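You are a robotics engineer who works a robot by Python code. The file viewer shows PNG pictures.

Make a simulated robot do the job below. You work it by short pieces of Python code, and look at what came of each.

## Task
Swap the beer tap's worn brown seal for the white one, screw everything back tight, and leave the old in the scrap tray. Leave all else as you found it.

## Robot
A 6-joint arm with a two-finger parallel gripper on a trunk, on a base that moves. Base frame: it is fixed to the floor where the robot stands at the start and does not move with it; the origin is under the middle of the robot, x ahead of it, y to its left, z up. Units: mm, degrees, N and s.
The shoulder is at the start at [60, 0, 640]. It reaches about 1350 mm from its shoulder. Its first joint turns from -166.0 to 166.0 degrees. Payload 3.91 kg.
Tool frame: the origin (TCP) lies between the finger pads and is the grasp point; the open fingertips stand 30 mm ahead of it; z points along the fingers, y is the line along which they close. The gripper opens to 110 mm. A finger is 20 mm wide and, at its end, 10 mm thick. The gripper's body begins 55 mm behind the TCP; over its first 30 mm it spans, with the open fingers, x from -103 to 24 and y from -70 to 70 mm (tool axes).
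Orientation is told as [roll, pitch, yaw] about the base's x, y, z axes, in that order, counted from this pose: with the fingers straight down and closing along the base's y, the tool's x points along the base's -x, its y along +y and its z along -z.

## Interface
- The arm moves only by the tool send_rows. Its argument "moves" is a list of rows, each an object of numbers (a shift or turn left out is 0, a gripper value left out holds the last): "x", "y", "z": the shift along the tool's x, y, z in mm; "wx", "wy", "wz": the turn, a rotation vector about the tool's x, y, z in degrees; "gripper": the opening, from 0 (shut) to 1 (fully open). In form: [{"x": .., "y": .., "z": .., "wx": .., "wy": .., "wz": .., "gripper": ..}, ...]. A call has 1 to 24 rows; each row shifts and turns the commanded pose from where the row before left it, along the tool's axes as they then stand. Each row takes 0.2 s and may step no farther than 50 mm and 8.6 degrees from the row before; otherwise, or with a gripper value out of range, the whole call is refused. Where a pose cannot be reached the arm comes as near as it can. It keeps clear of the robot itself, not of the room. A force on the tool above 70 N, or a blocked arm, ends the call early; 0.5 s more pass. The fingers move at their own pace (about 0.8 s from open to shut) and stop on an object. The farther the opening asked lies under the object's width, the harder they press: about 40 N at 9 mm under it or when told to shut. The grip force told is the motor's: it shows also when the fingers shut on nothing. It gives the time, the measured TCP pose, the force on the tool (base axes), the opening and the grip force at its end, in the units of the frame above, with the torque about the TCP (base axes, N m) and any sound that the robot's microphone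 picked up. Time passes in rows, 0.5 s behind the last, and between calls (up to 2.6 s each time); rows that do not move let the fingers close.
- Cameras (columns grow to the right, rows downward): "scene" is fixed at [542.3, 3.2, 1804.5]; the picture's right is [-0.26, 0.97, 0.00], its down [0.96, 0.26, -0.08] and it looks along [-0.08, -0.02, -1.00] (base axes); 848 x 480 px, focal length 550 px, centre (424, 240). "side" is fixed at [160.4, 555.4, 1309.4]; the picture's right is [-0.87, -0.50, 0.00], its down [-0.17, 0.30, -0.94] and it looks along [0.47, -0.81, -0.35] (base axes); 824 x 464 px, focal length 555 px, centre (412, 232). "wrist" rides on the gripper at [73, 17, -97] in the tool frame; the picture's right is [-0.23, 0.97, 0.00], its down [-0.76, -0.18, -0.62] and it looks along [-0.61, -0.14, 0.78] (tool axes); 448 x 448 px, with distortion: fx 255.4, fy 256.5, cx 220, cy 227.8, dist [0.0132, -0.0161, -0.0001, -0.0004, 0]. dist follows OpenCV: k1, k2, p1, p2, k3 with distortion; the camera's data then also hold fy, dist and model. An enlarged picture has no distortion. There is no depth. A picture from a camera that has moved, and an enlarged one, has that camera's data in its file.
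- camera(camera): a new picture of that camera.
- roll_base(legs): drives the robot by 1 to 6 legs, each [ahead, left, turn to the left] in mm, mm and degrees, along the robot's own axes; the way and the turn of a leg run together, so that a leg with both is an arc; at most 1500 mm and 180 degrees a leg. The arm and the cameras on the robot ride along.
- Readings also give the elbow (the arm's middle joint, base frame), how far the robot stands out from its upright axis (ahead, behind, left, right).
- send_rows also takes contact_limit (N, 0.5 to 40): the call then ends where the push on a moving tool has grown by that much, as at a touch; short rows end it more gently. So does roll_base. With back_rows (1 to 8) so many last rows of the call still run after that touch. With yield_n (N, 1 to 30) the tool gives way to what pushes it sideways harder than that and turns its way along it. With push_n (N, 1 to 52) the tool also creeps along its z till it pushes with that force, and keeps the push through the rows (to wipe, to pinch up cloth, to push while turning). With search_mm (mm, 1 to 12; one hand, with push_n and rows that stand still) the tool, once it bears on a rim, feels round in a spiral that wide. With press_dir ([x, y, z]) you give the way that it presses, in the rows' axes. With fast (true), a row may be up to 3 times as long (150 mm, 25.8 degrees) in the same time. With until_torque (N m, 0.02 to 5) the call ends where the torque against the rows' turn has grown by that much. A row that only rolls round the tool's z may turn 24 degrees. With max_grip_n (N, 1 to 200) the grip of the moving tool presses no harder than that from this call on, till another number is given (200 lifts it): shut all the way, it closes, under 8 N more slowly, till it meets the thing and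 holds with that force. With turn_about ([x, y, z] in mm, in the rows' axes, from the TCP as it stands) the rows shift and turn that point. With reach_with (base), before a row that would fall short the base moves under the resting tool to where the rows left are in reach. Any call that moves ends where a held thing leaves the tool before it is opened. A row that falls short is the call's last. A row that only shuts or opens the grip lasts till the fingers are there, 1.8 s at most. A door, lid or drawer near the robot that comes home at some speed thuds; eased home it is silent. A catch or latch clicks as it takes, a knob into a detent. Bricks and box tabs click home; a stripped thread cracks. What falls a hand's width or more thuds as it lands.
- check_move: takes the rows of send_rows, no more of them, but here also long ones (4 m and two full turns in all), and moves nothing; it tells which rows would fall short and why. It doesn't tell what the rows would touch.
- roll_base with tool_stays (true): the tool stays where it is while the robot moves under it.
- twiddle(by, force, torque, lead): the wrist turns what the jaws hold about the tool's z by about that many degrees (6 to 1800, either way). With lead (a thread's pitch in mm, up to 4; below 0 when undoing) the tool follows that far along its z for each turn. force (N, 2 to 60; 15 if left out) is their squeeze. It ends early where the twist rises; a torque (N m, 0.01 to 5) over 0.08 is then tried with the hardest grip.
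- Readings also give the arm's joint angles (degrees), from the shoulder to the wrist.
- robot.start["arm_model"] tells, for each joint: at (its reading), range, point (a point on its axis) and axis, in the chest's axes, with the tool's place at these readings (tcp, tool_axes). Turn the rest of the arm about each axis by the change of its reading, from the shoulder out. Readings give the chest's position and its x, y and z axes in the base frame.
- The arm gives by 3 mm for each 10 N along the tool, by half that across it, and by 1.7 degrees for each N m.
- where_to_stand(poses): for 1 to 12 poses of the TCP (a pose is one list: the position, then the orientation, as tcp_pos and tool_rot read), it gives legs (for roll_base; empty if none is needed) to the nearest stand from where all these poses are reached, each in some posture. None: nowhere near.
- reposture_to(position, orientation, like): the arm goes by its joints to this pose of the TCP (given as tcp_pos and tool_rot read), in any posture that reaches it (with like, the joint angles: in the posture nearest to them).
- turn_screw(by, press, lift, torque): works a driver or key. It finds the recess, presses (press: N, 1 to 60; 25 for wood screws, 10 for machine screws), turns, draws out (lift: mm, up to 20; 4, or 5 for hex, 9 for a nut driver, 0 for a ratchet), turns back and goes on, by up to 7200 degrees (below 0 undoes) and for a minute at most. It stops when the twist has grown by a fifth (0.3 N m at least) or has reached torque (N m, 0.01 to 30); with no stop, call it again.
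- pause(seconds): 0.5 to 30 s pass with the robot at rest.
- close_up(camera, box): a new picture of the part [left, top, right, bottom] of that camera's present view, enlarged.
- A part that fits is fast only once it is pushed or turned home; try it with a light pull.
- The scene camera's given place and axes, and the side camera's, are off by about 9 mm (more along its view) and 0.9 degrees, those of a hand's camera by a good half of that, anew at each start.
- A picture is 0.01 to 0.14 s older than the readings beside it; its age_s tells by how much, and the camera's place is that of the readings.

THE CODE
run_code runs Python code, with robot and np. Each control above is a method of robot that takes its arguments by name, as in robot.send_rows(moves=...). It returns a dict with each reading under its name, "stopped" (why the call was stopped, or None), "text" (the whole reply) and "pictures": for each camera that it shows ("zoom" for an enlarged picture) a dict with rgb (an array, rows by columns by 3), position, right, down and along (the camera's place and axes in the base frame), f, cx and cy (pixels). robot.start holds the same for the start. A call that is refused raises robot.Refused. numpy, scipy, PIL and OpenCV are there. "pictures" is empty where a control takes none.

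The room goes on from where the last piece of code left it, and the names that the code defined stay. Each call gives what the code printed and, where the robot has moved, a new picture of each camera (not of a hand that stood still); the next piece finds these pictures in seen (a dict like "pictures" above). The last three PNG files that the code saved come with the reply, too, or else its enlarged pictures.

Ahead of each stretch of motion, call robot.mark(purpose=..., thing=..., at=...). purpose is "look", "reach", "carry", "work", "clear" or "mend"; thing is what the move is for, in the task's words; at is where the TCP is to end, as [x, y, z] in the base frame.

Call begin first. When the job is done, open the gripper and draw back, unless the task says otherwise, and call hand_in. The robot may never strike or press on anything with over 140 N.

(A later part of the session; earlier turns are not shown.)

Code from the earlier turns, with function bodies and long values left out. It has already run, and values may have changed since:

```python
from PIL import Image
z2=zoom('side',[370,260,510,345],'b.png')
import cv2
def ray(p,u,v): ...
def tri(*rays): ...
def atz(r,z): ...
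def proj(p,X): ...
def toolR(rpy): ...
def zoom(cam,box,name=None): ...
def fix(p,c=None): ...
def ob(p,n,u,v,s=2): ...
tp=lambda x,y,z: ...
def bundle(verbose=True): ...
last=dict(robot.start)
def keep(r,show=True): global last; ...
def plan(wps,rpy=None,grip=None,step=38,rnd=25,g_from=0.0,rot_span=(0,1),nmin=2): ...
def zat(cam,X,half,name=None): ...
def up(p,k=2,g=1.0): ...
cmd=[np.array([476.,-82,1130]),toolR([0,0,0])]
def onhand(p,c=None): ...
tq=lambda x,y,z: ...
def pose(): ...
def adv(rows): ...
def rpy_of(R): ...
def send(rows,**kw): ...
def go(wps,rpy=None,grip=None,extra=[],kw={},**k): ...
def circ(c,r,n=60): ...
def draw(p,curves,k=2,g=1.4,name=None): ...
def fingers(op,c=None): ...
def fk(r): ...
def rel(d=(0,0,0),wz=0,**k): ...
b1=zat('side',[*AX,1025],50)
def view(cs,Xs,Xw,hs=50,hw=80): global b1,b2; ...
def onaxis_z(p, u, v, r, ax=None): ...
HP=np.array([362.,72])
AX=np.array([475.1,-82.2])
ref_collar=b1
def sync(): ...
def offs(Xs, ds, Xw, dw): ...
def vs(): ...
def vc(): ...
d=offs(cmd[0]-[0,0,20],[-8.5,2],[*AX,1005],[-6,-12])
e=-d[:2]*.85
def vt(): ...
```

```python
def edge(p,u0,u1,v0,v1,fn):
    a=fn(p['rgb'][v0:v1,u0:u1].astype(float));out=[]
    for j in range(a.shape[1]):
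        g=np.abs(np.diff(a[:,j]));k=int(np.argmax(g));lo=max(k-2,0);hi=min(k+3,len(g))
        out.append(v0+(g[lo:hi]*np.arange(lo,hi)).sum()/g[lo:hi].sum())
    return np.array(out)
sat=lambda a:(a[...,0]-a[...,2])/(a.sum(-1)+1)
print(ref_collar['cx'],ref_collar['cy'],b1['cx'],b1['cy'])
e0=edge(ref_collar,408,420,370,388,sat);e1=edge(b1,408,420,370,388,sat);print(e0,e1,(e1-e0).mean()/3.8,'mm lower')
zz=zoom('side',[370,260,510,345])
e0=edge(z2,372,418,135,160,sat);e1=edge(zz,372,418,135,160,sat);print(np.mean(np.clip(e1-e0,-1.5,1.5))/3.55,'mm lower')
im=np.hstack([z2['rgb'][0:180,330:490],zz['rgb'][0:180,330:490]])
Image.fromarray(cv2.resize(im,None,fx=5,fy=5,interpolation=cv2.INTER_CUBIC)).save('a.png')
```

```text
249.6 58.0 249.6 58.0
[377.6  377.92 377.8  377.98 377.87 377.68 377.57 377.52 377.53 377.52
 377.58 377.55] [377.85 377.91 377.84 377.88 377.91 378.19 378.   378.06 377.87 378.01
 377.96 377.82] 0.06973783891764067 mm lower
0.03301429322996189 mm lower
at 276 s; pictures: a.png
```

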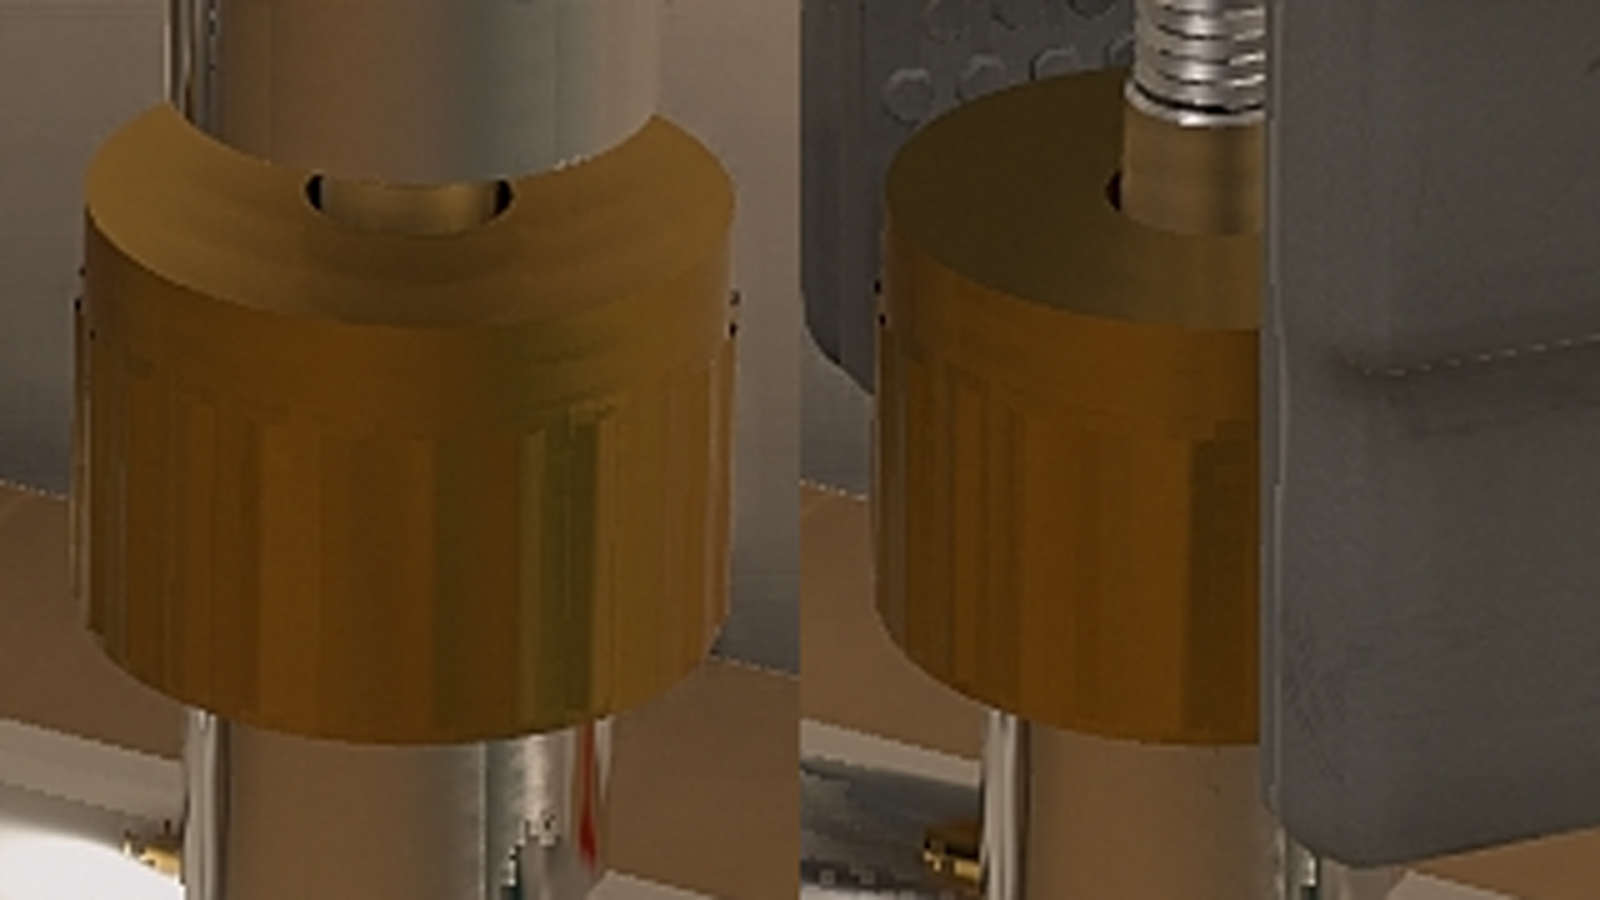

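```python
hz=zat('side',[*HP,870],45)
HX=atz(ray(fix(hz),427,146),912.0);print(HX)
HP2=HX[:2]
robot.mark(purpose='reach',thing="beer tap's handle",at=[*HP2,896])
rows=plan([[*AX,1075],[*HP2,1040],[*HP2,930]],[0,0,0],46,rnd=35,step=36,rot_span=(.08,.8),g_from=.3)
print(len(rows),robot.check_move(moves=rows)['text'])
send(rows+[{}])
view([circ([*HP2,912],13.1),circ([*HP2,838.5],12.3)],[*HP2,885],[*HP2,890],50,70)
```

```text
[360.57  71.88 912.  ]
12 every row is in reach
clock: 279.1 | tcp_pos: [361.4, 74.3, 931.9] | tool_rot: [0.2, 0.0, 0.4] | force: [0.6, -0.4, -0.4] | moment: [0.03, 0.0, 0.0] | opening: 45.4 | gripper_force: 0.1 | joint angles: [-13.7, -28.1, 0.0, 128.0, 0.2, 80.1, 13.2] | joints allow a turn about the tool's z of: [150.0, -180.0]
   cmd [360.57  71.88 930.  ] [0. 0. 0.]
cam reading ->tcp [360.2  71.4 932.1] fk [360.79  73.   929.57]
at 279 s; pictures: scene, wrist, side, a.png, b.png
```

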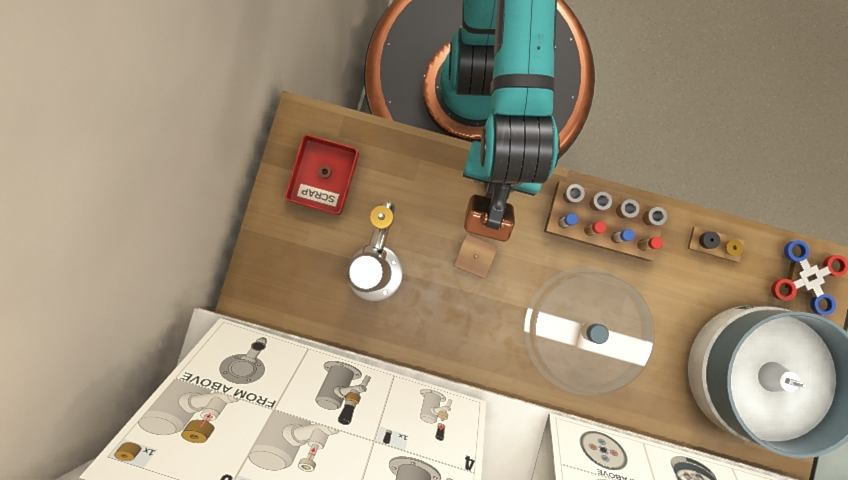

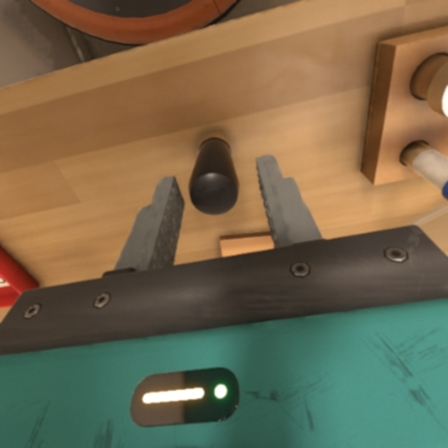

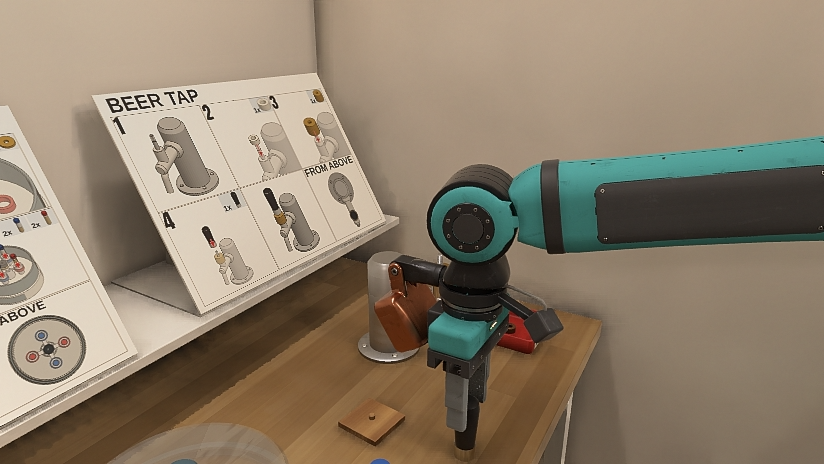

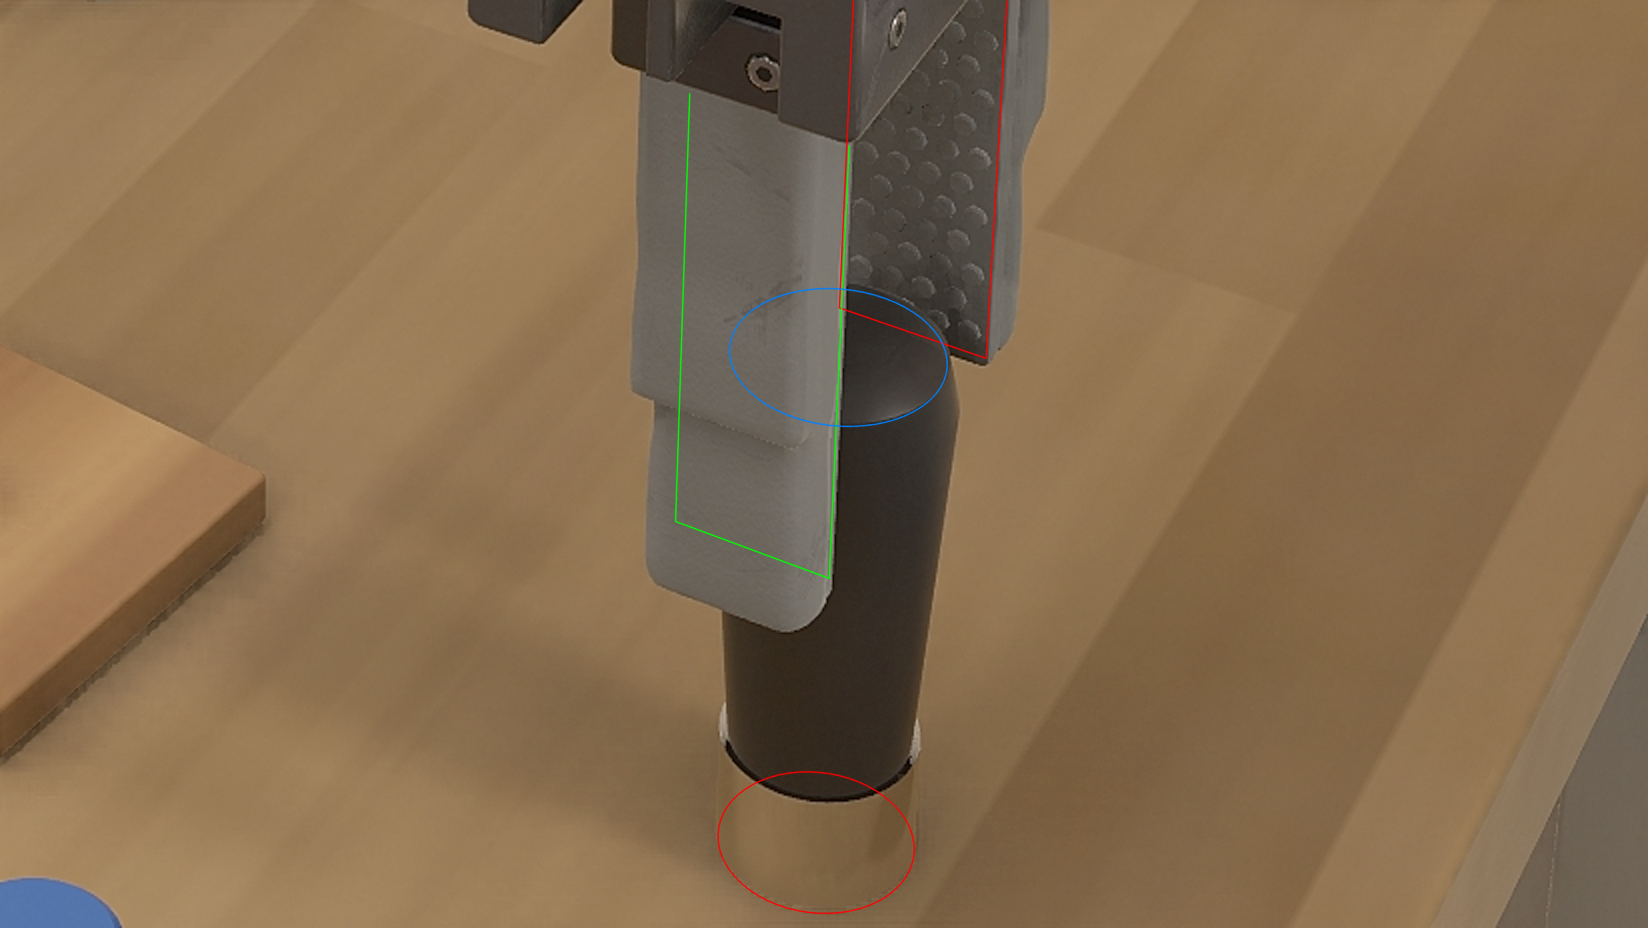

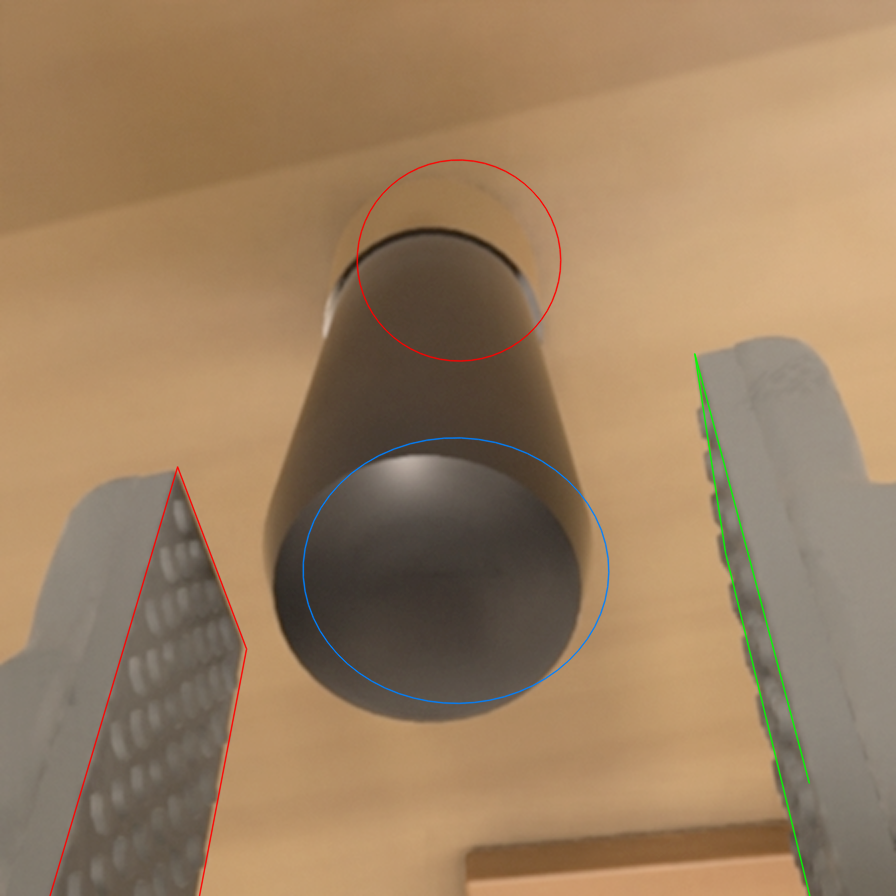

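```python
d=offs(cmd[0]-[0,0,30],[1,9],[*HP2,912],[-28.5,17.5])
cmd[0]=cmd[0]+d;cmd[1]=toolR([.2,0,.3])
go([[*HP2,896]],[0,0,0],None,step=12,extra=[{}])
view([circ([*HP2,912],13.1),circ([*HP2,838.5],12.3)],[*HP2,885],[*HP2,885],50,75)
```

```text
hand offset [-1.59  2.97  1.18] res [ 1.14  1.07 -0.2  -1.65]
clock: 280.2 | tcp_pos: [362.5, 70.8, 896.1] | tool_rot: [0.2, 0.2, 0.0] | force: [0.4, -0.3, -0.1] | moment: [-0.02, 0.02, -0.01] | opening: 45.4 | gripper_force: 0.0 | joint angles: [-13.1, -27.5, 0.0, 131.3, 0.2, 76.1, 13.1] | joints allow a turn about the tool's z of: [150.0, -180.0]
   cmd [360.57  71.88 896.  ] [-0.  0. -0.]
cam reading ->tcp [363.   70.2 896.9] fk [363.14  70.16 894.92]
at 280 s; pictures: scene, wrist, side, a.png, b.png
```

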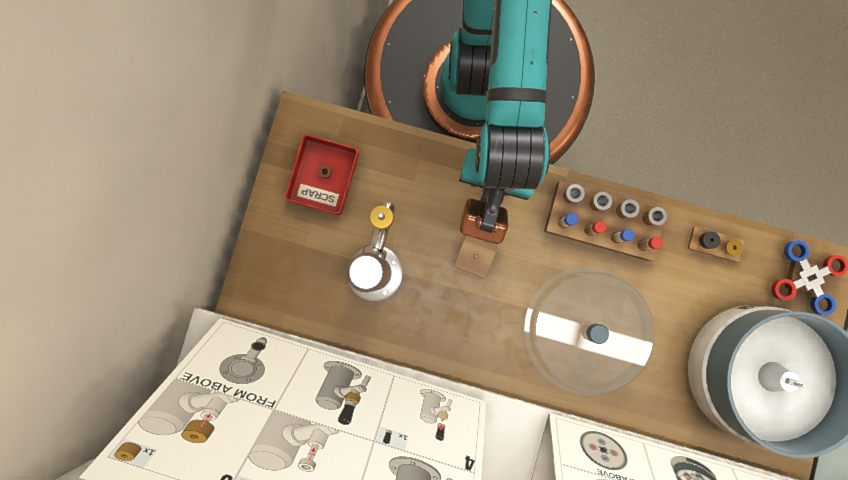

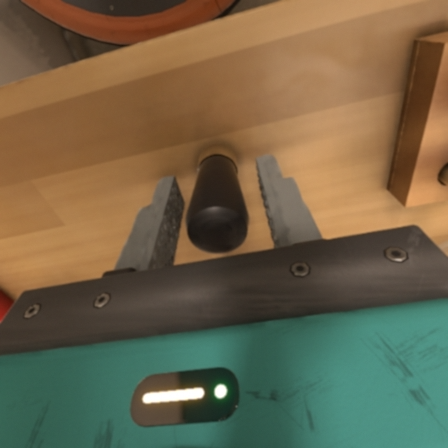

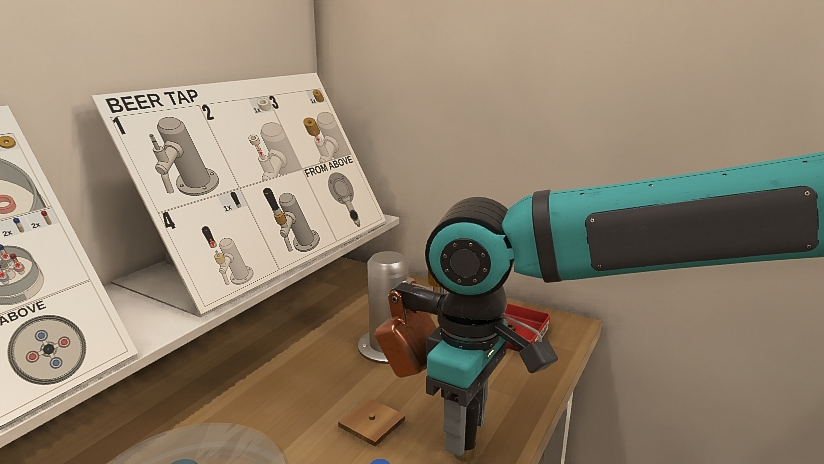

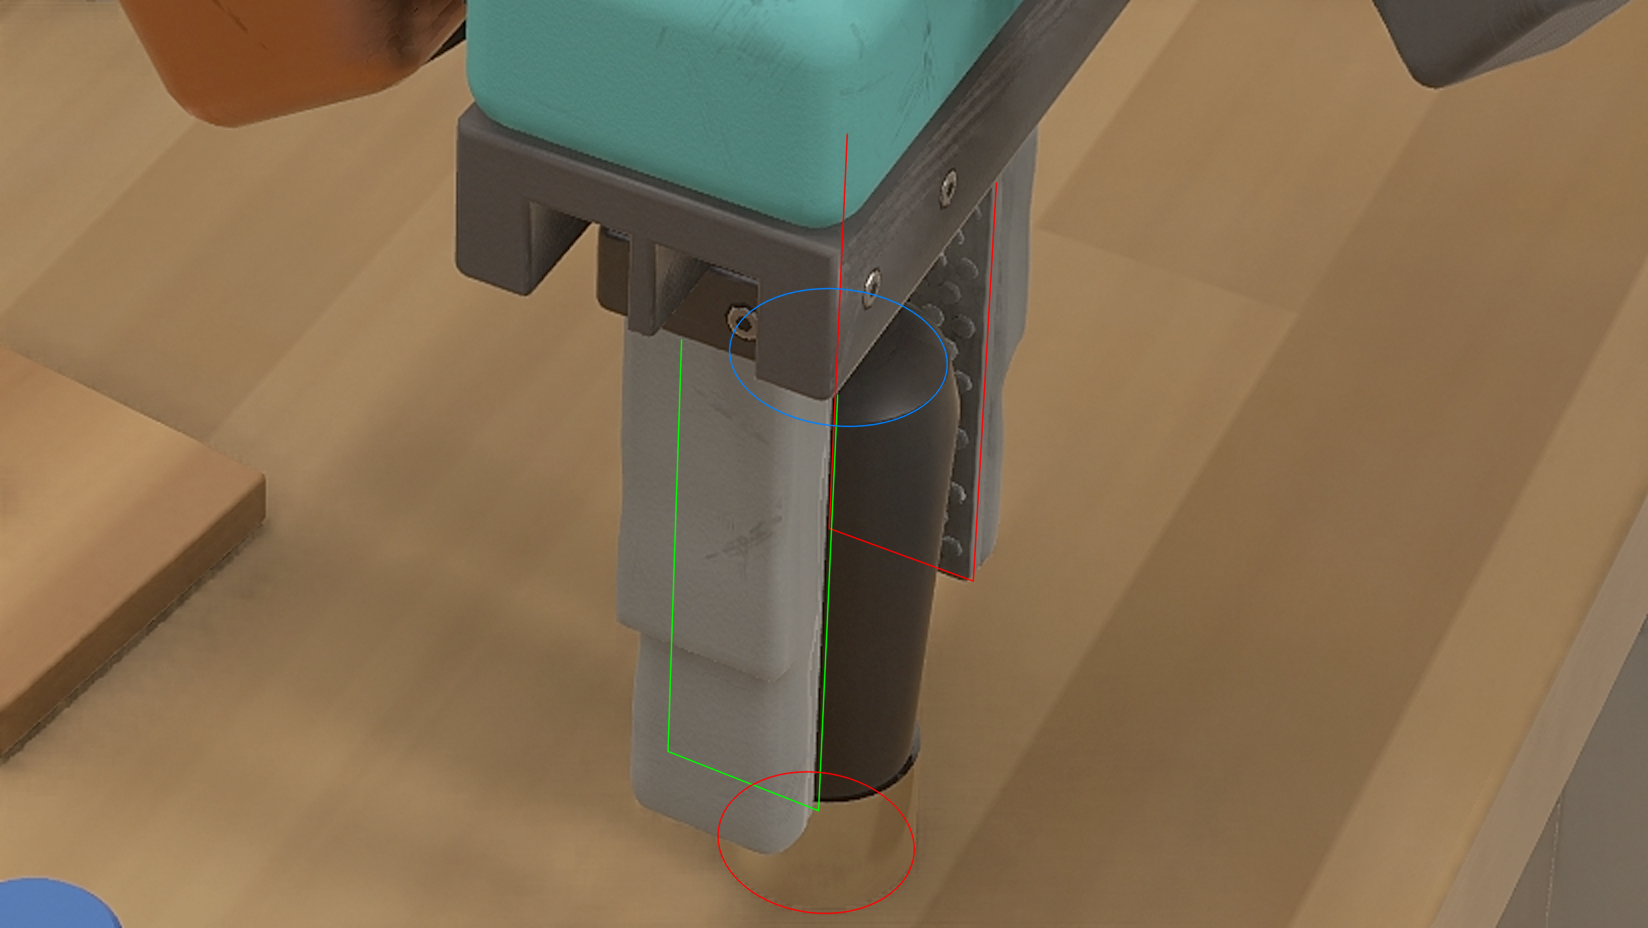

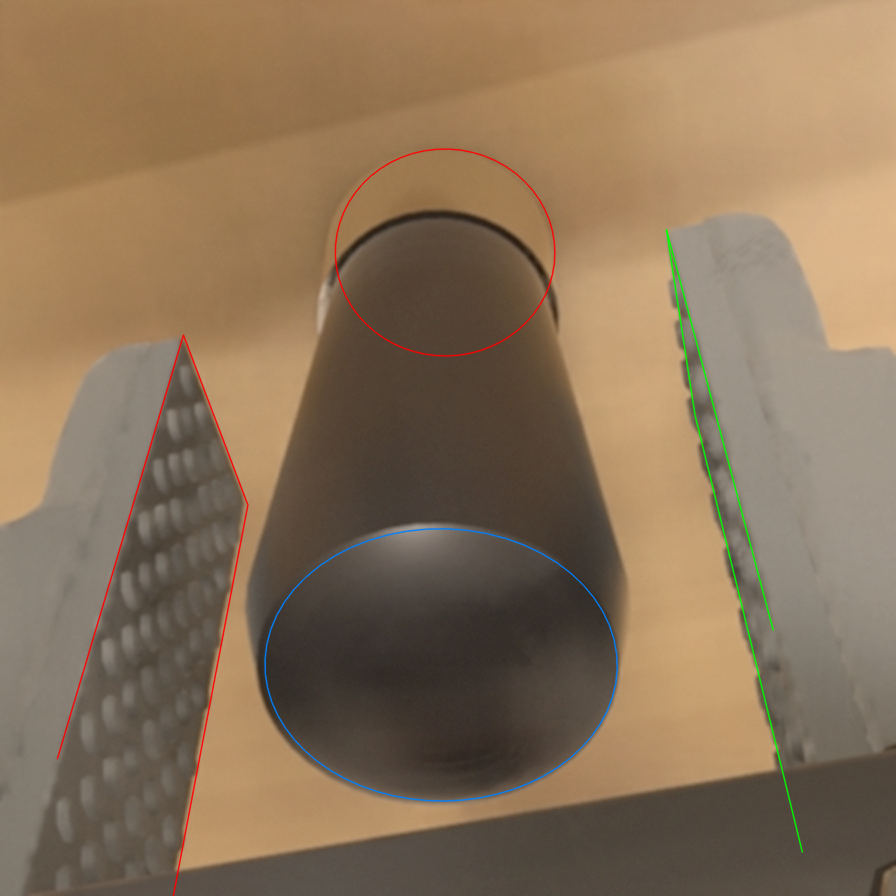

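```python
send([rel([-.5,-.1,0],gripper=0),{'gripper':0},{}],max_grip_n=30)
assert 27<last['opening']<31
sync()
robot.mark(purpose='carry',thing="beer tap's handle",at=[*AX,1062])
go([[*cmd[0][:2],1060],[AX[0]-5,AX[1]+7,1112],[*AX,1077]],[0,0,0],None,rnd=40,step=32,extra=[{}])
HL=57.2
def vh(): view([circ([*cmd[0][:2],cmd[0][2]-HL],12.3),circ([*AX,1012.7],3),circ([*AX,992.3],16.5),circ([*cmd[0][:2],cmd[0][2]-HL+73.5],13.1),circ([*cmd[0][:2],cmd[0][2]-HL+15.8],12.3)],[*AX,1030],[*AX,1040],45,75)
vh()
```

```text
clock: 281.5 | tcp_pos: [361.6, 70.1, 895.9] | tool_rot: [0.0, -0.4, 0.0] | force: [-0.5, -0.5, -0.3] | mean force: [-0.27, 0.11, -0.04] | moment: [0.02, -0.02, -0.01] | opening: 28.6 | gripper_force: 27.5 | joint angles: [-13.2, -27.7, 0.0, 131.5, -0.1, 75.8, 13.3] | joints allow a turn about the tool's z of: [150.0, -180.0]
   cmd [360.07  71.78 896.  ] [-0.  0. -0.]
clock: 284.8 | tcp_pos: [477.4, -80.5, 1077.1] | tool_rot: [0.0, 0.0, -0.1] | force: [0.1, 0.1, -1.1] | moment: [0.0, 0.03, 0.01] | opening: 28.6 | gripper_force: 27.6 | joint angles: [11.0, -16.5, 0.0, 104.8, -0.1, 91.6, -10.9] | joints allow a turn about the tool's z of: [180.0, -160.0]
   cmd [ 475.1  -82.2 1077. ] [0. 0. 0.]
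cam reading ->tcp [ 476.5  -81.7 1078.3] fk [ 475.79  -81.67 1077.3 ]
at 285 s; pictures: scene, wrist, side, a.png, b.png
```

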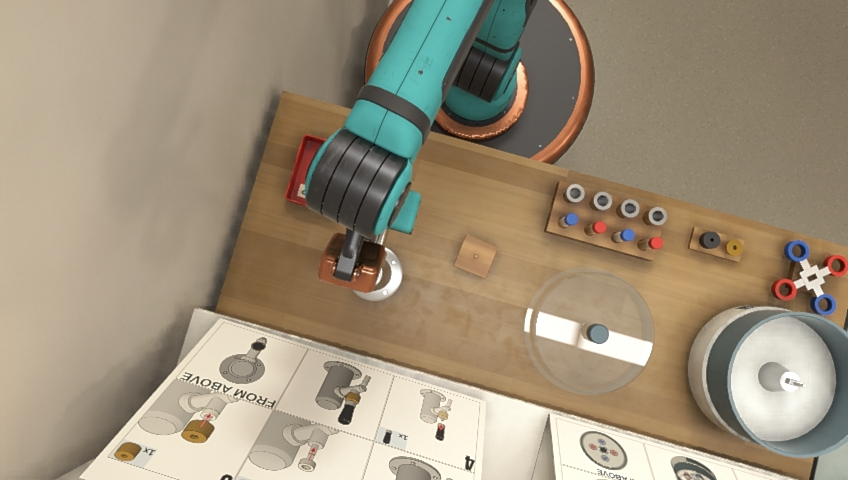

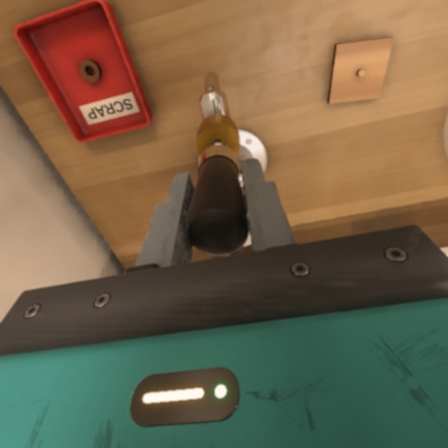

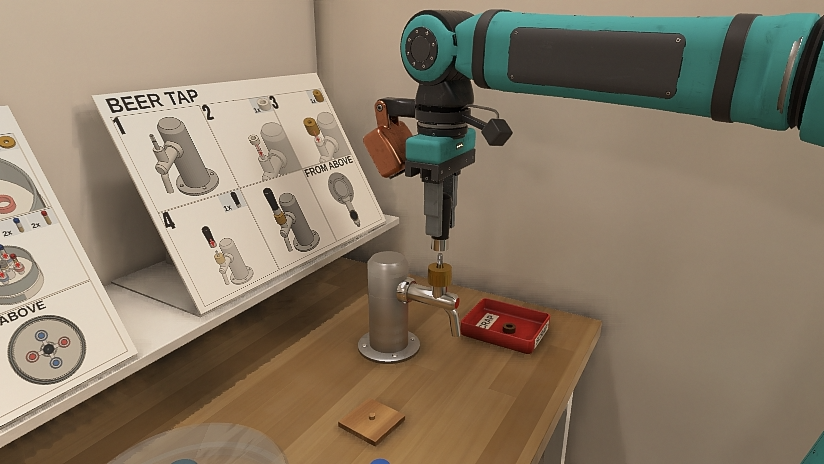

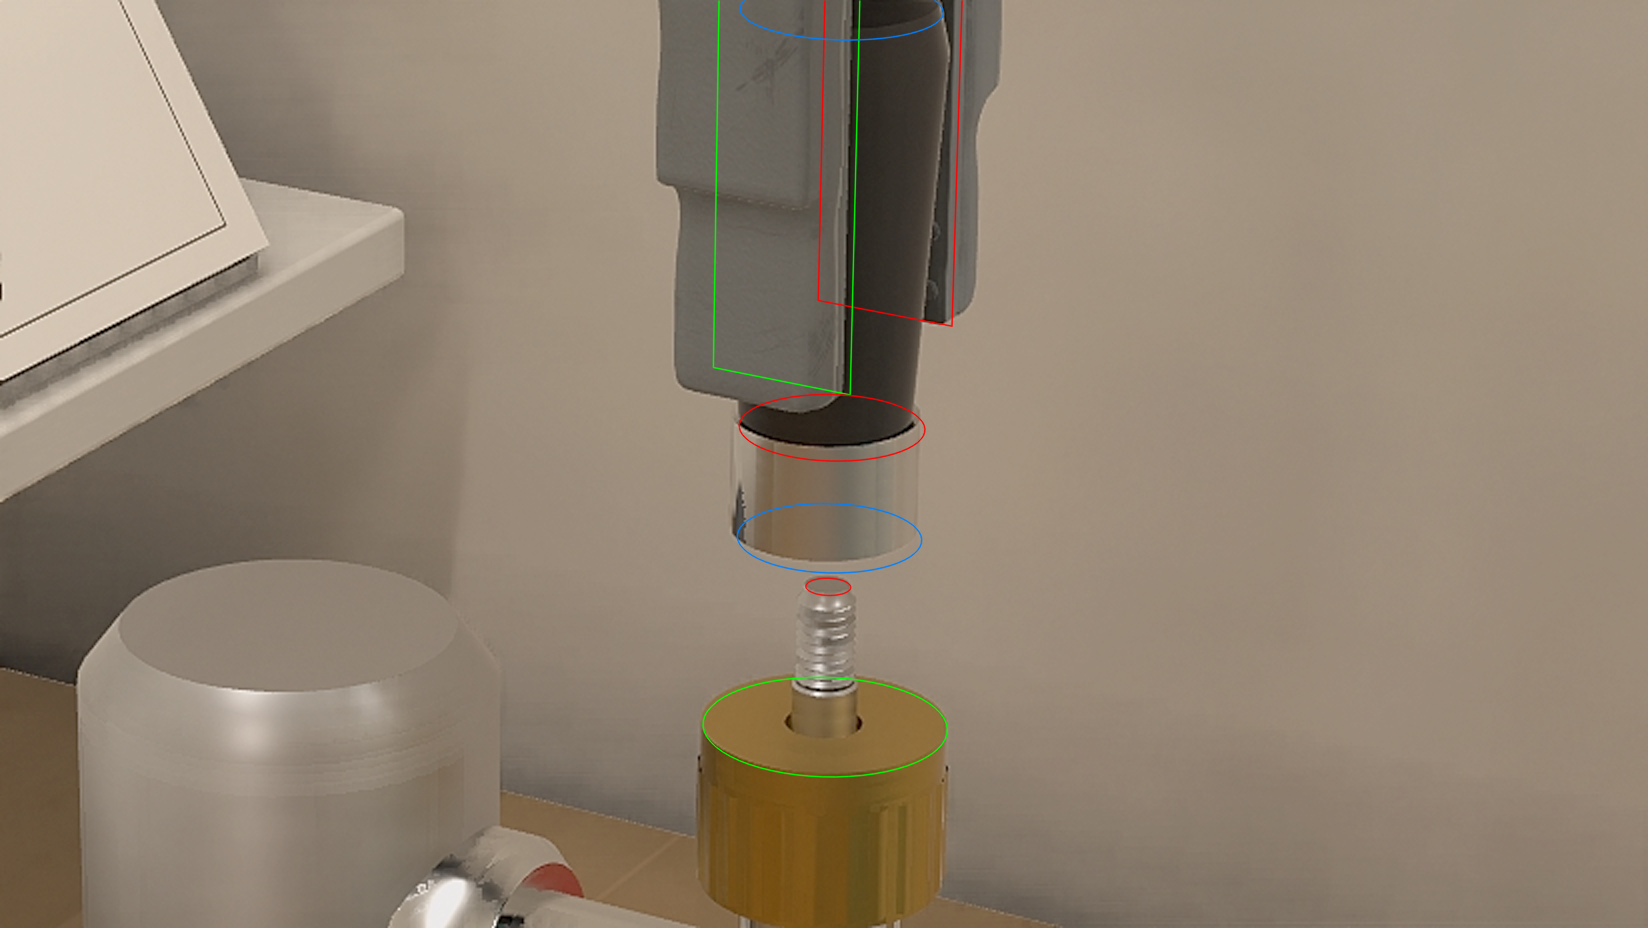

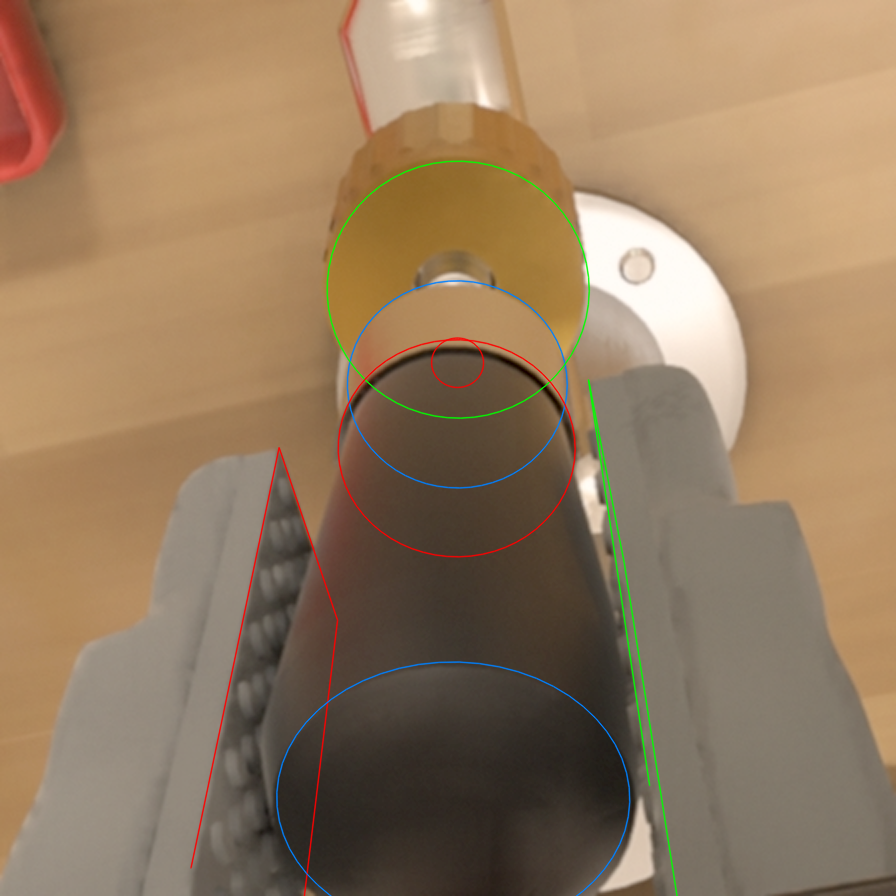

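```python
HL=56.0;cmd[0][2]=1077.4
send([rel([-.4,-.3,-3])]+[rel([0,0,-2.5]) for i in range(4)]+[rel([0,0,-1.5]) for i in range(7)],contact_limit=5)
vh()
```

```text
clock: 287.2 | tcp_pos: [474.6, -80.7, 1059.0] | tool_rot: [0.0, 0.0, -0.1] | force: [-0.9, 1.1, -0.3] | moment: [-0.01, 0.0, 0.02] | opening: 28.6 | gripper_force: 27.9 | joint angles: [11.0, -16.7, 0.0, 106.8, -0.1, 89.8, -11.0] | joints allow a turn about the tool's z of: [180.0, -160.0] | stopped in row 10: the force on the tool changed by as much as was asked; the commanded pose now lies on the row's line, as far along as the tool got
STOPPED stopped in row 10: the force on the tool changed by as much as was asked; the commanded pose now lies on the row's line, as far along as the tool got
   cmd [ 475.    -81.68 1059.34] [ 0.   0.  -0.1]
cam reading ->tcp [ 475.17  -82.63 1060.3 ] fk [ 475.4   -81.47 1059.78]
at 287 s; pictures: scene, wrist, side, a.png, b.png
```

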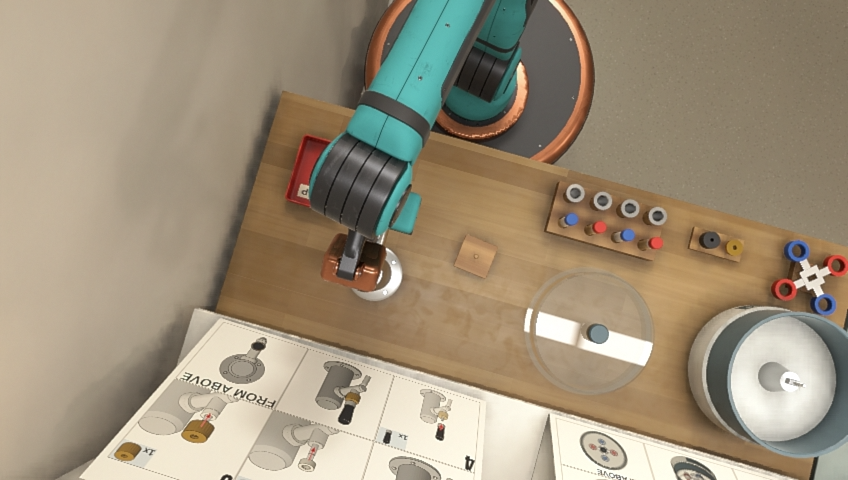

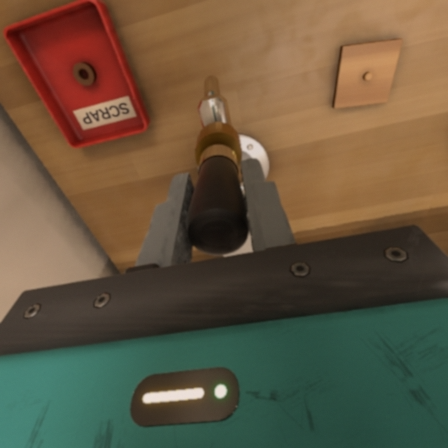

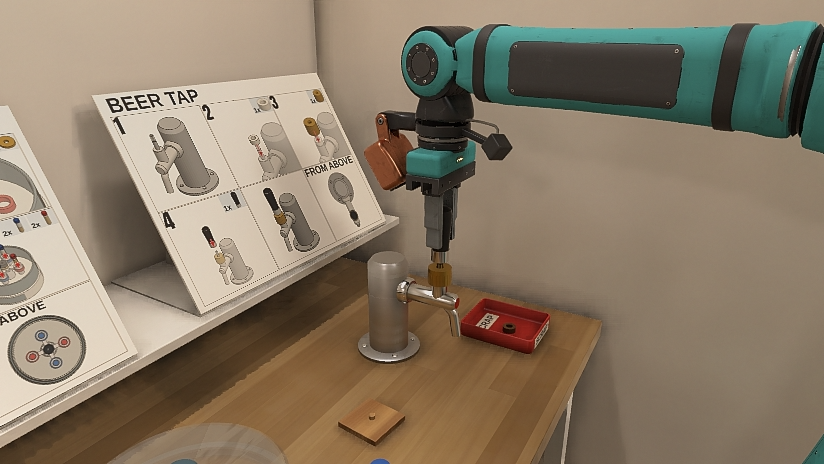

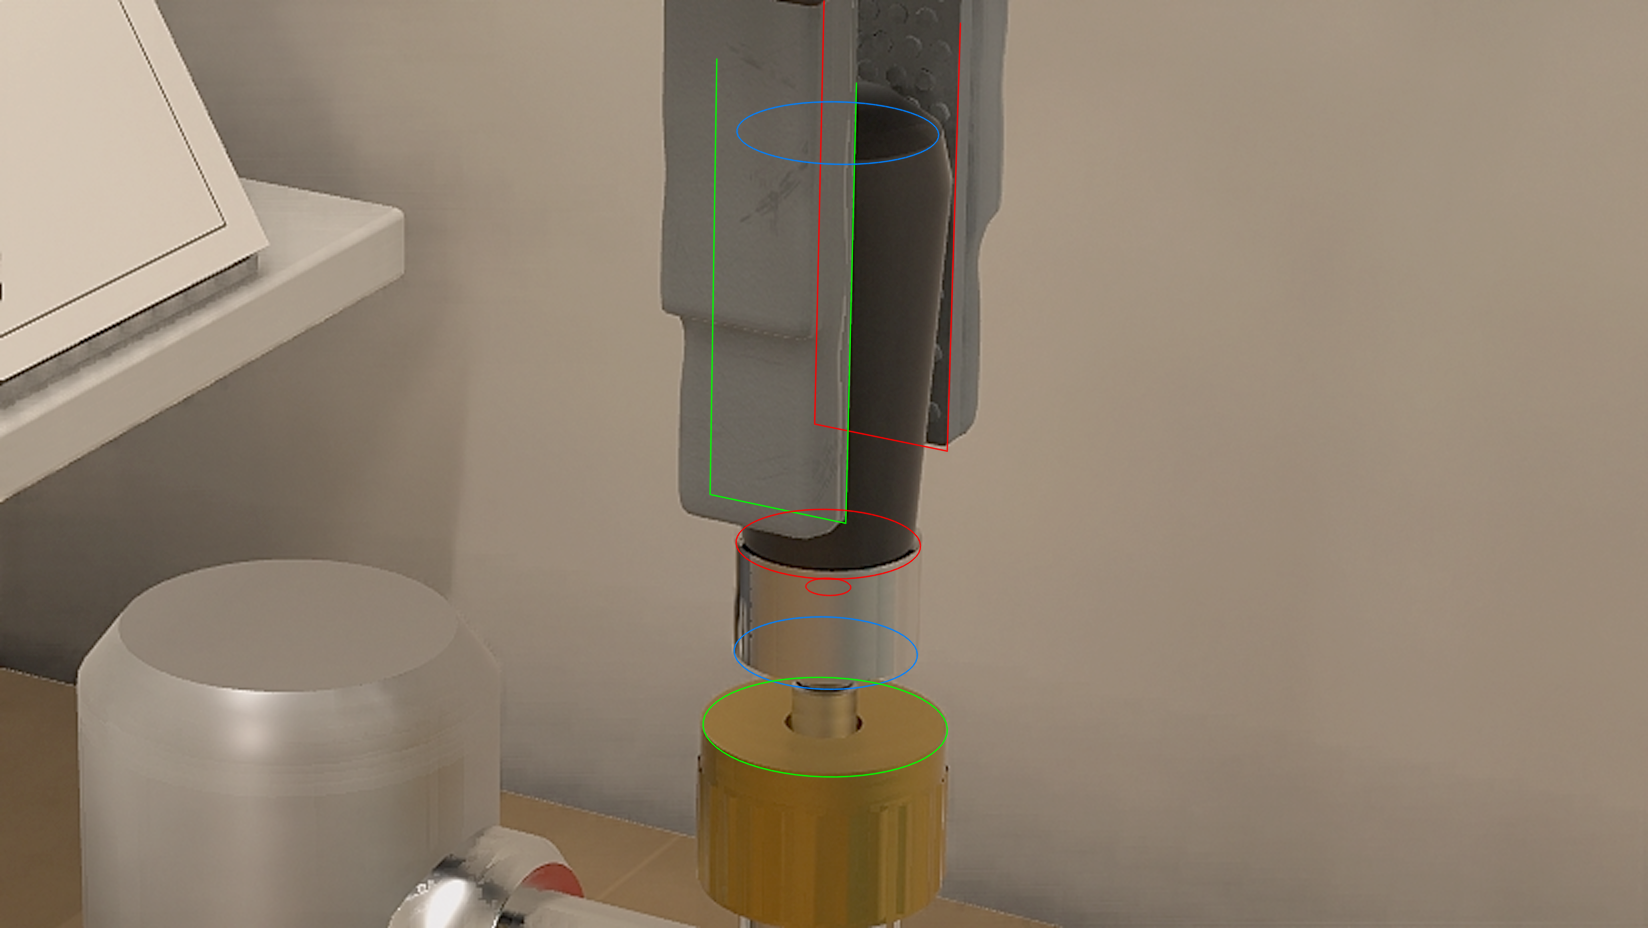

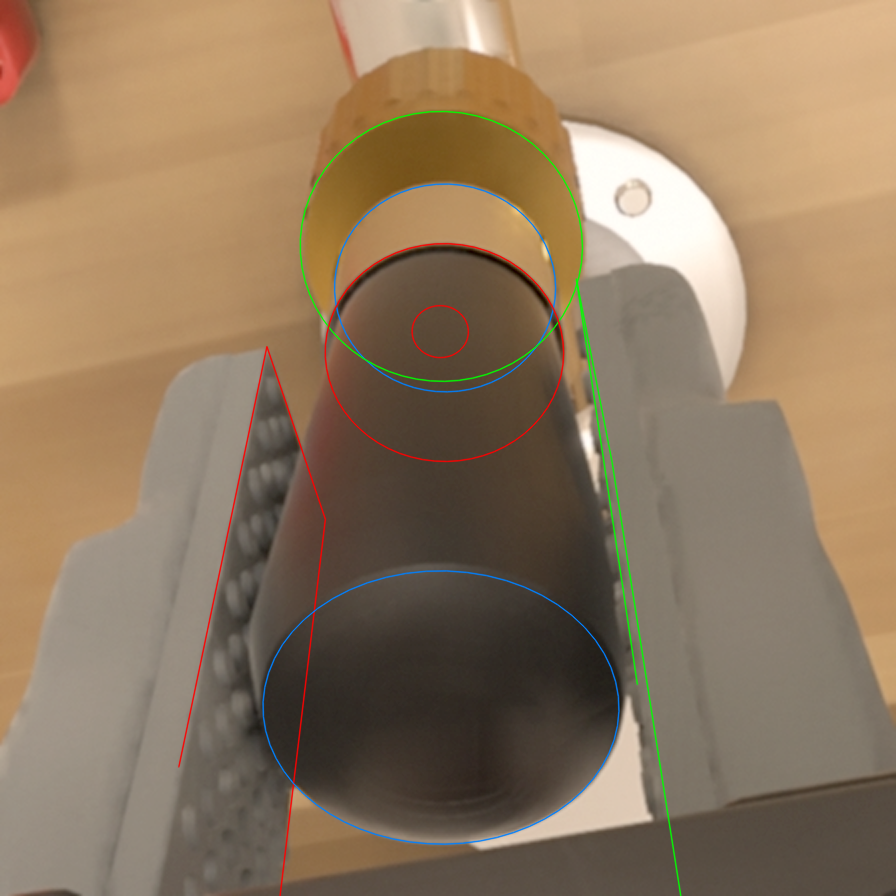

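```python
robot.mark(purpose='work',thing="beer tap's handle",at=[*AX,1054])
send([rel([0,.1,-.8],wz=6)],max_grip_n=200)
r=keep(robot.twiddle(by=1800,force=25,torque=0.6,lead=1.5))
sync()
view([circ([*AX,998.7],12.3),circ([*AX,1072.2],13.1),circ([*AX,992.3],16.5)],[*AX,1030],[*AX,1040],45,75)
```

```text
clock: 288.0 | tcp_pos: [474.6, -80.7, 1059.0] | tool_rot: [-0.1, 0.1, -5.9] | force: [-0.7, 0.9, 0.6] | moment: [0.04, -0.03, 0.03] | opening: 28.3 | gripper_force: 38.9 | joint angles: [11.0, -16.7, 0.0, 106.8, -0.1, 89.9, -5.1] | joints allow a turn about the tool's z of: [170.0, -160.0]
   cmd [ 475.    -81.58 1058.54] [ 0.   0.  -6.1]
clock: 352.9 | tcp_pos: [475.6, -80.9, 1052.5] | tool_rot: [-0.3, 0.7, -11.7] | force: [-0.3, -0.3, -0.2] | mean force: [-0.48, 0.8, -0.1] | moment: [-0.01, 0.0, 0.02] | opening: 43.9 | gripper_force: 0.1 | joint angles: [11.0, -16.5, 0.0, 107.4, -0.3, 89.7, 0.7] | fingers rolled: 1443.0 | strokes: 11 | stopped: the twist at the wrist rose to the torque asked for
cam reading ->tcp [ 475.58  -81.67 1053.71] fk [ 475.41  -82.38 1052.54]
at 353 s; pictures: scene, wrist, side, a.png, b.png
```

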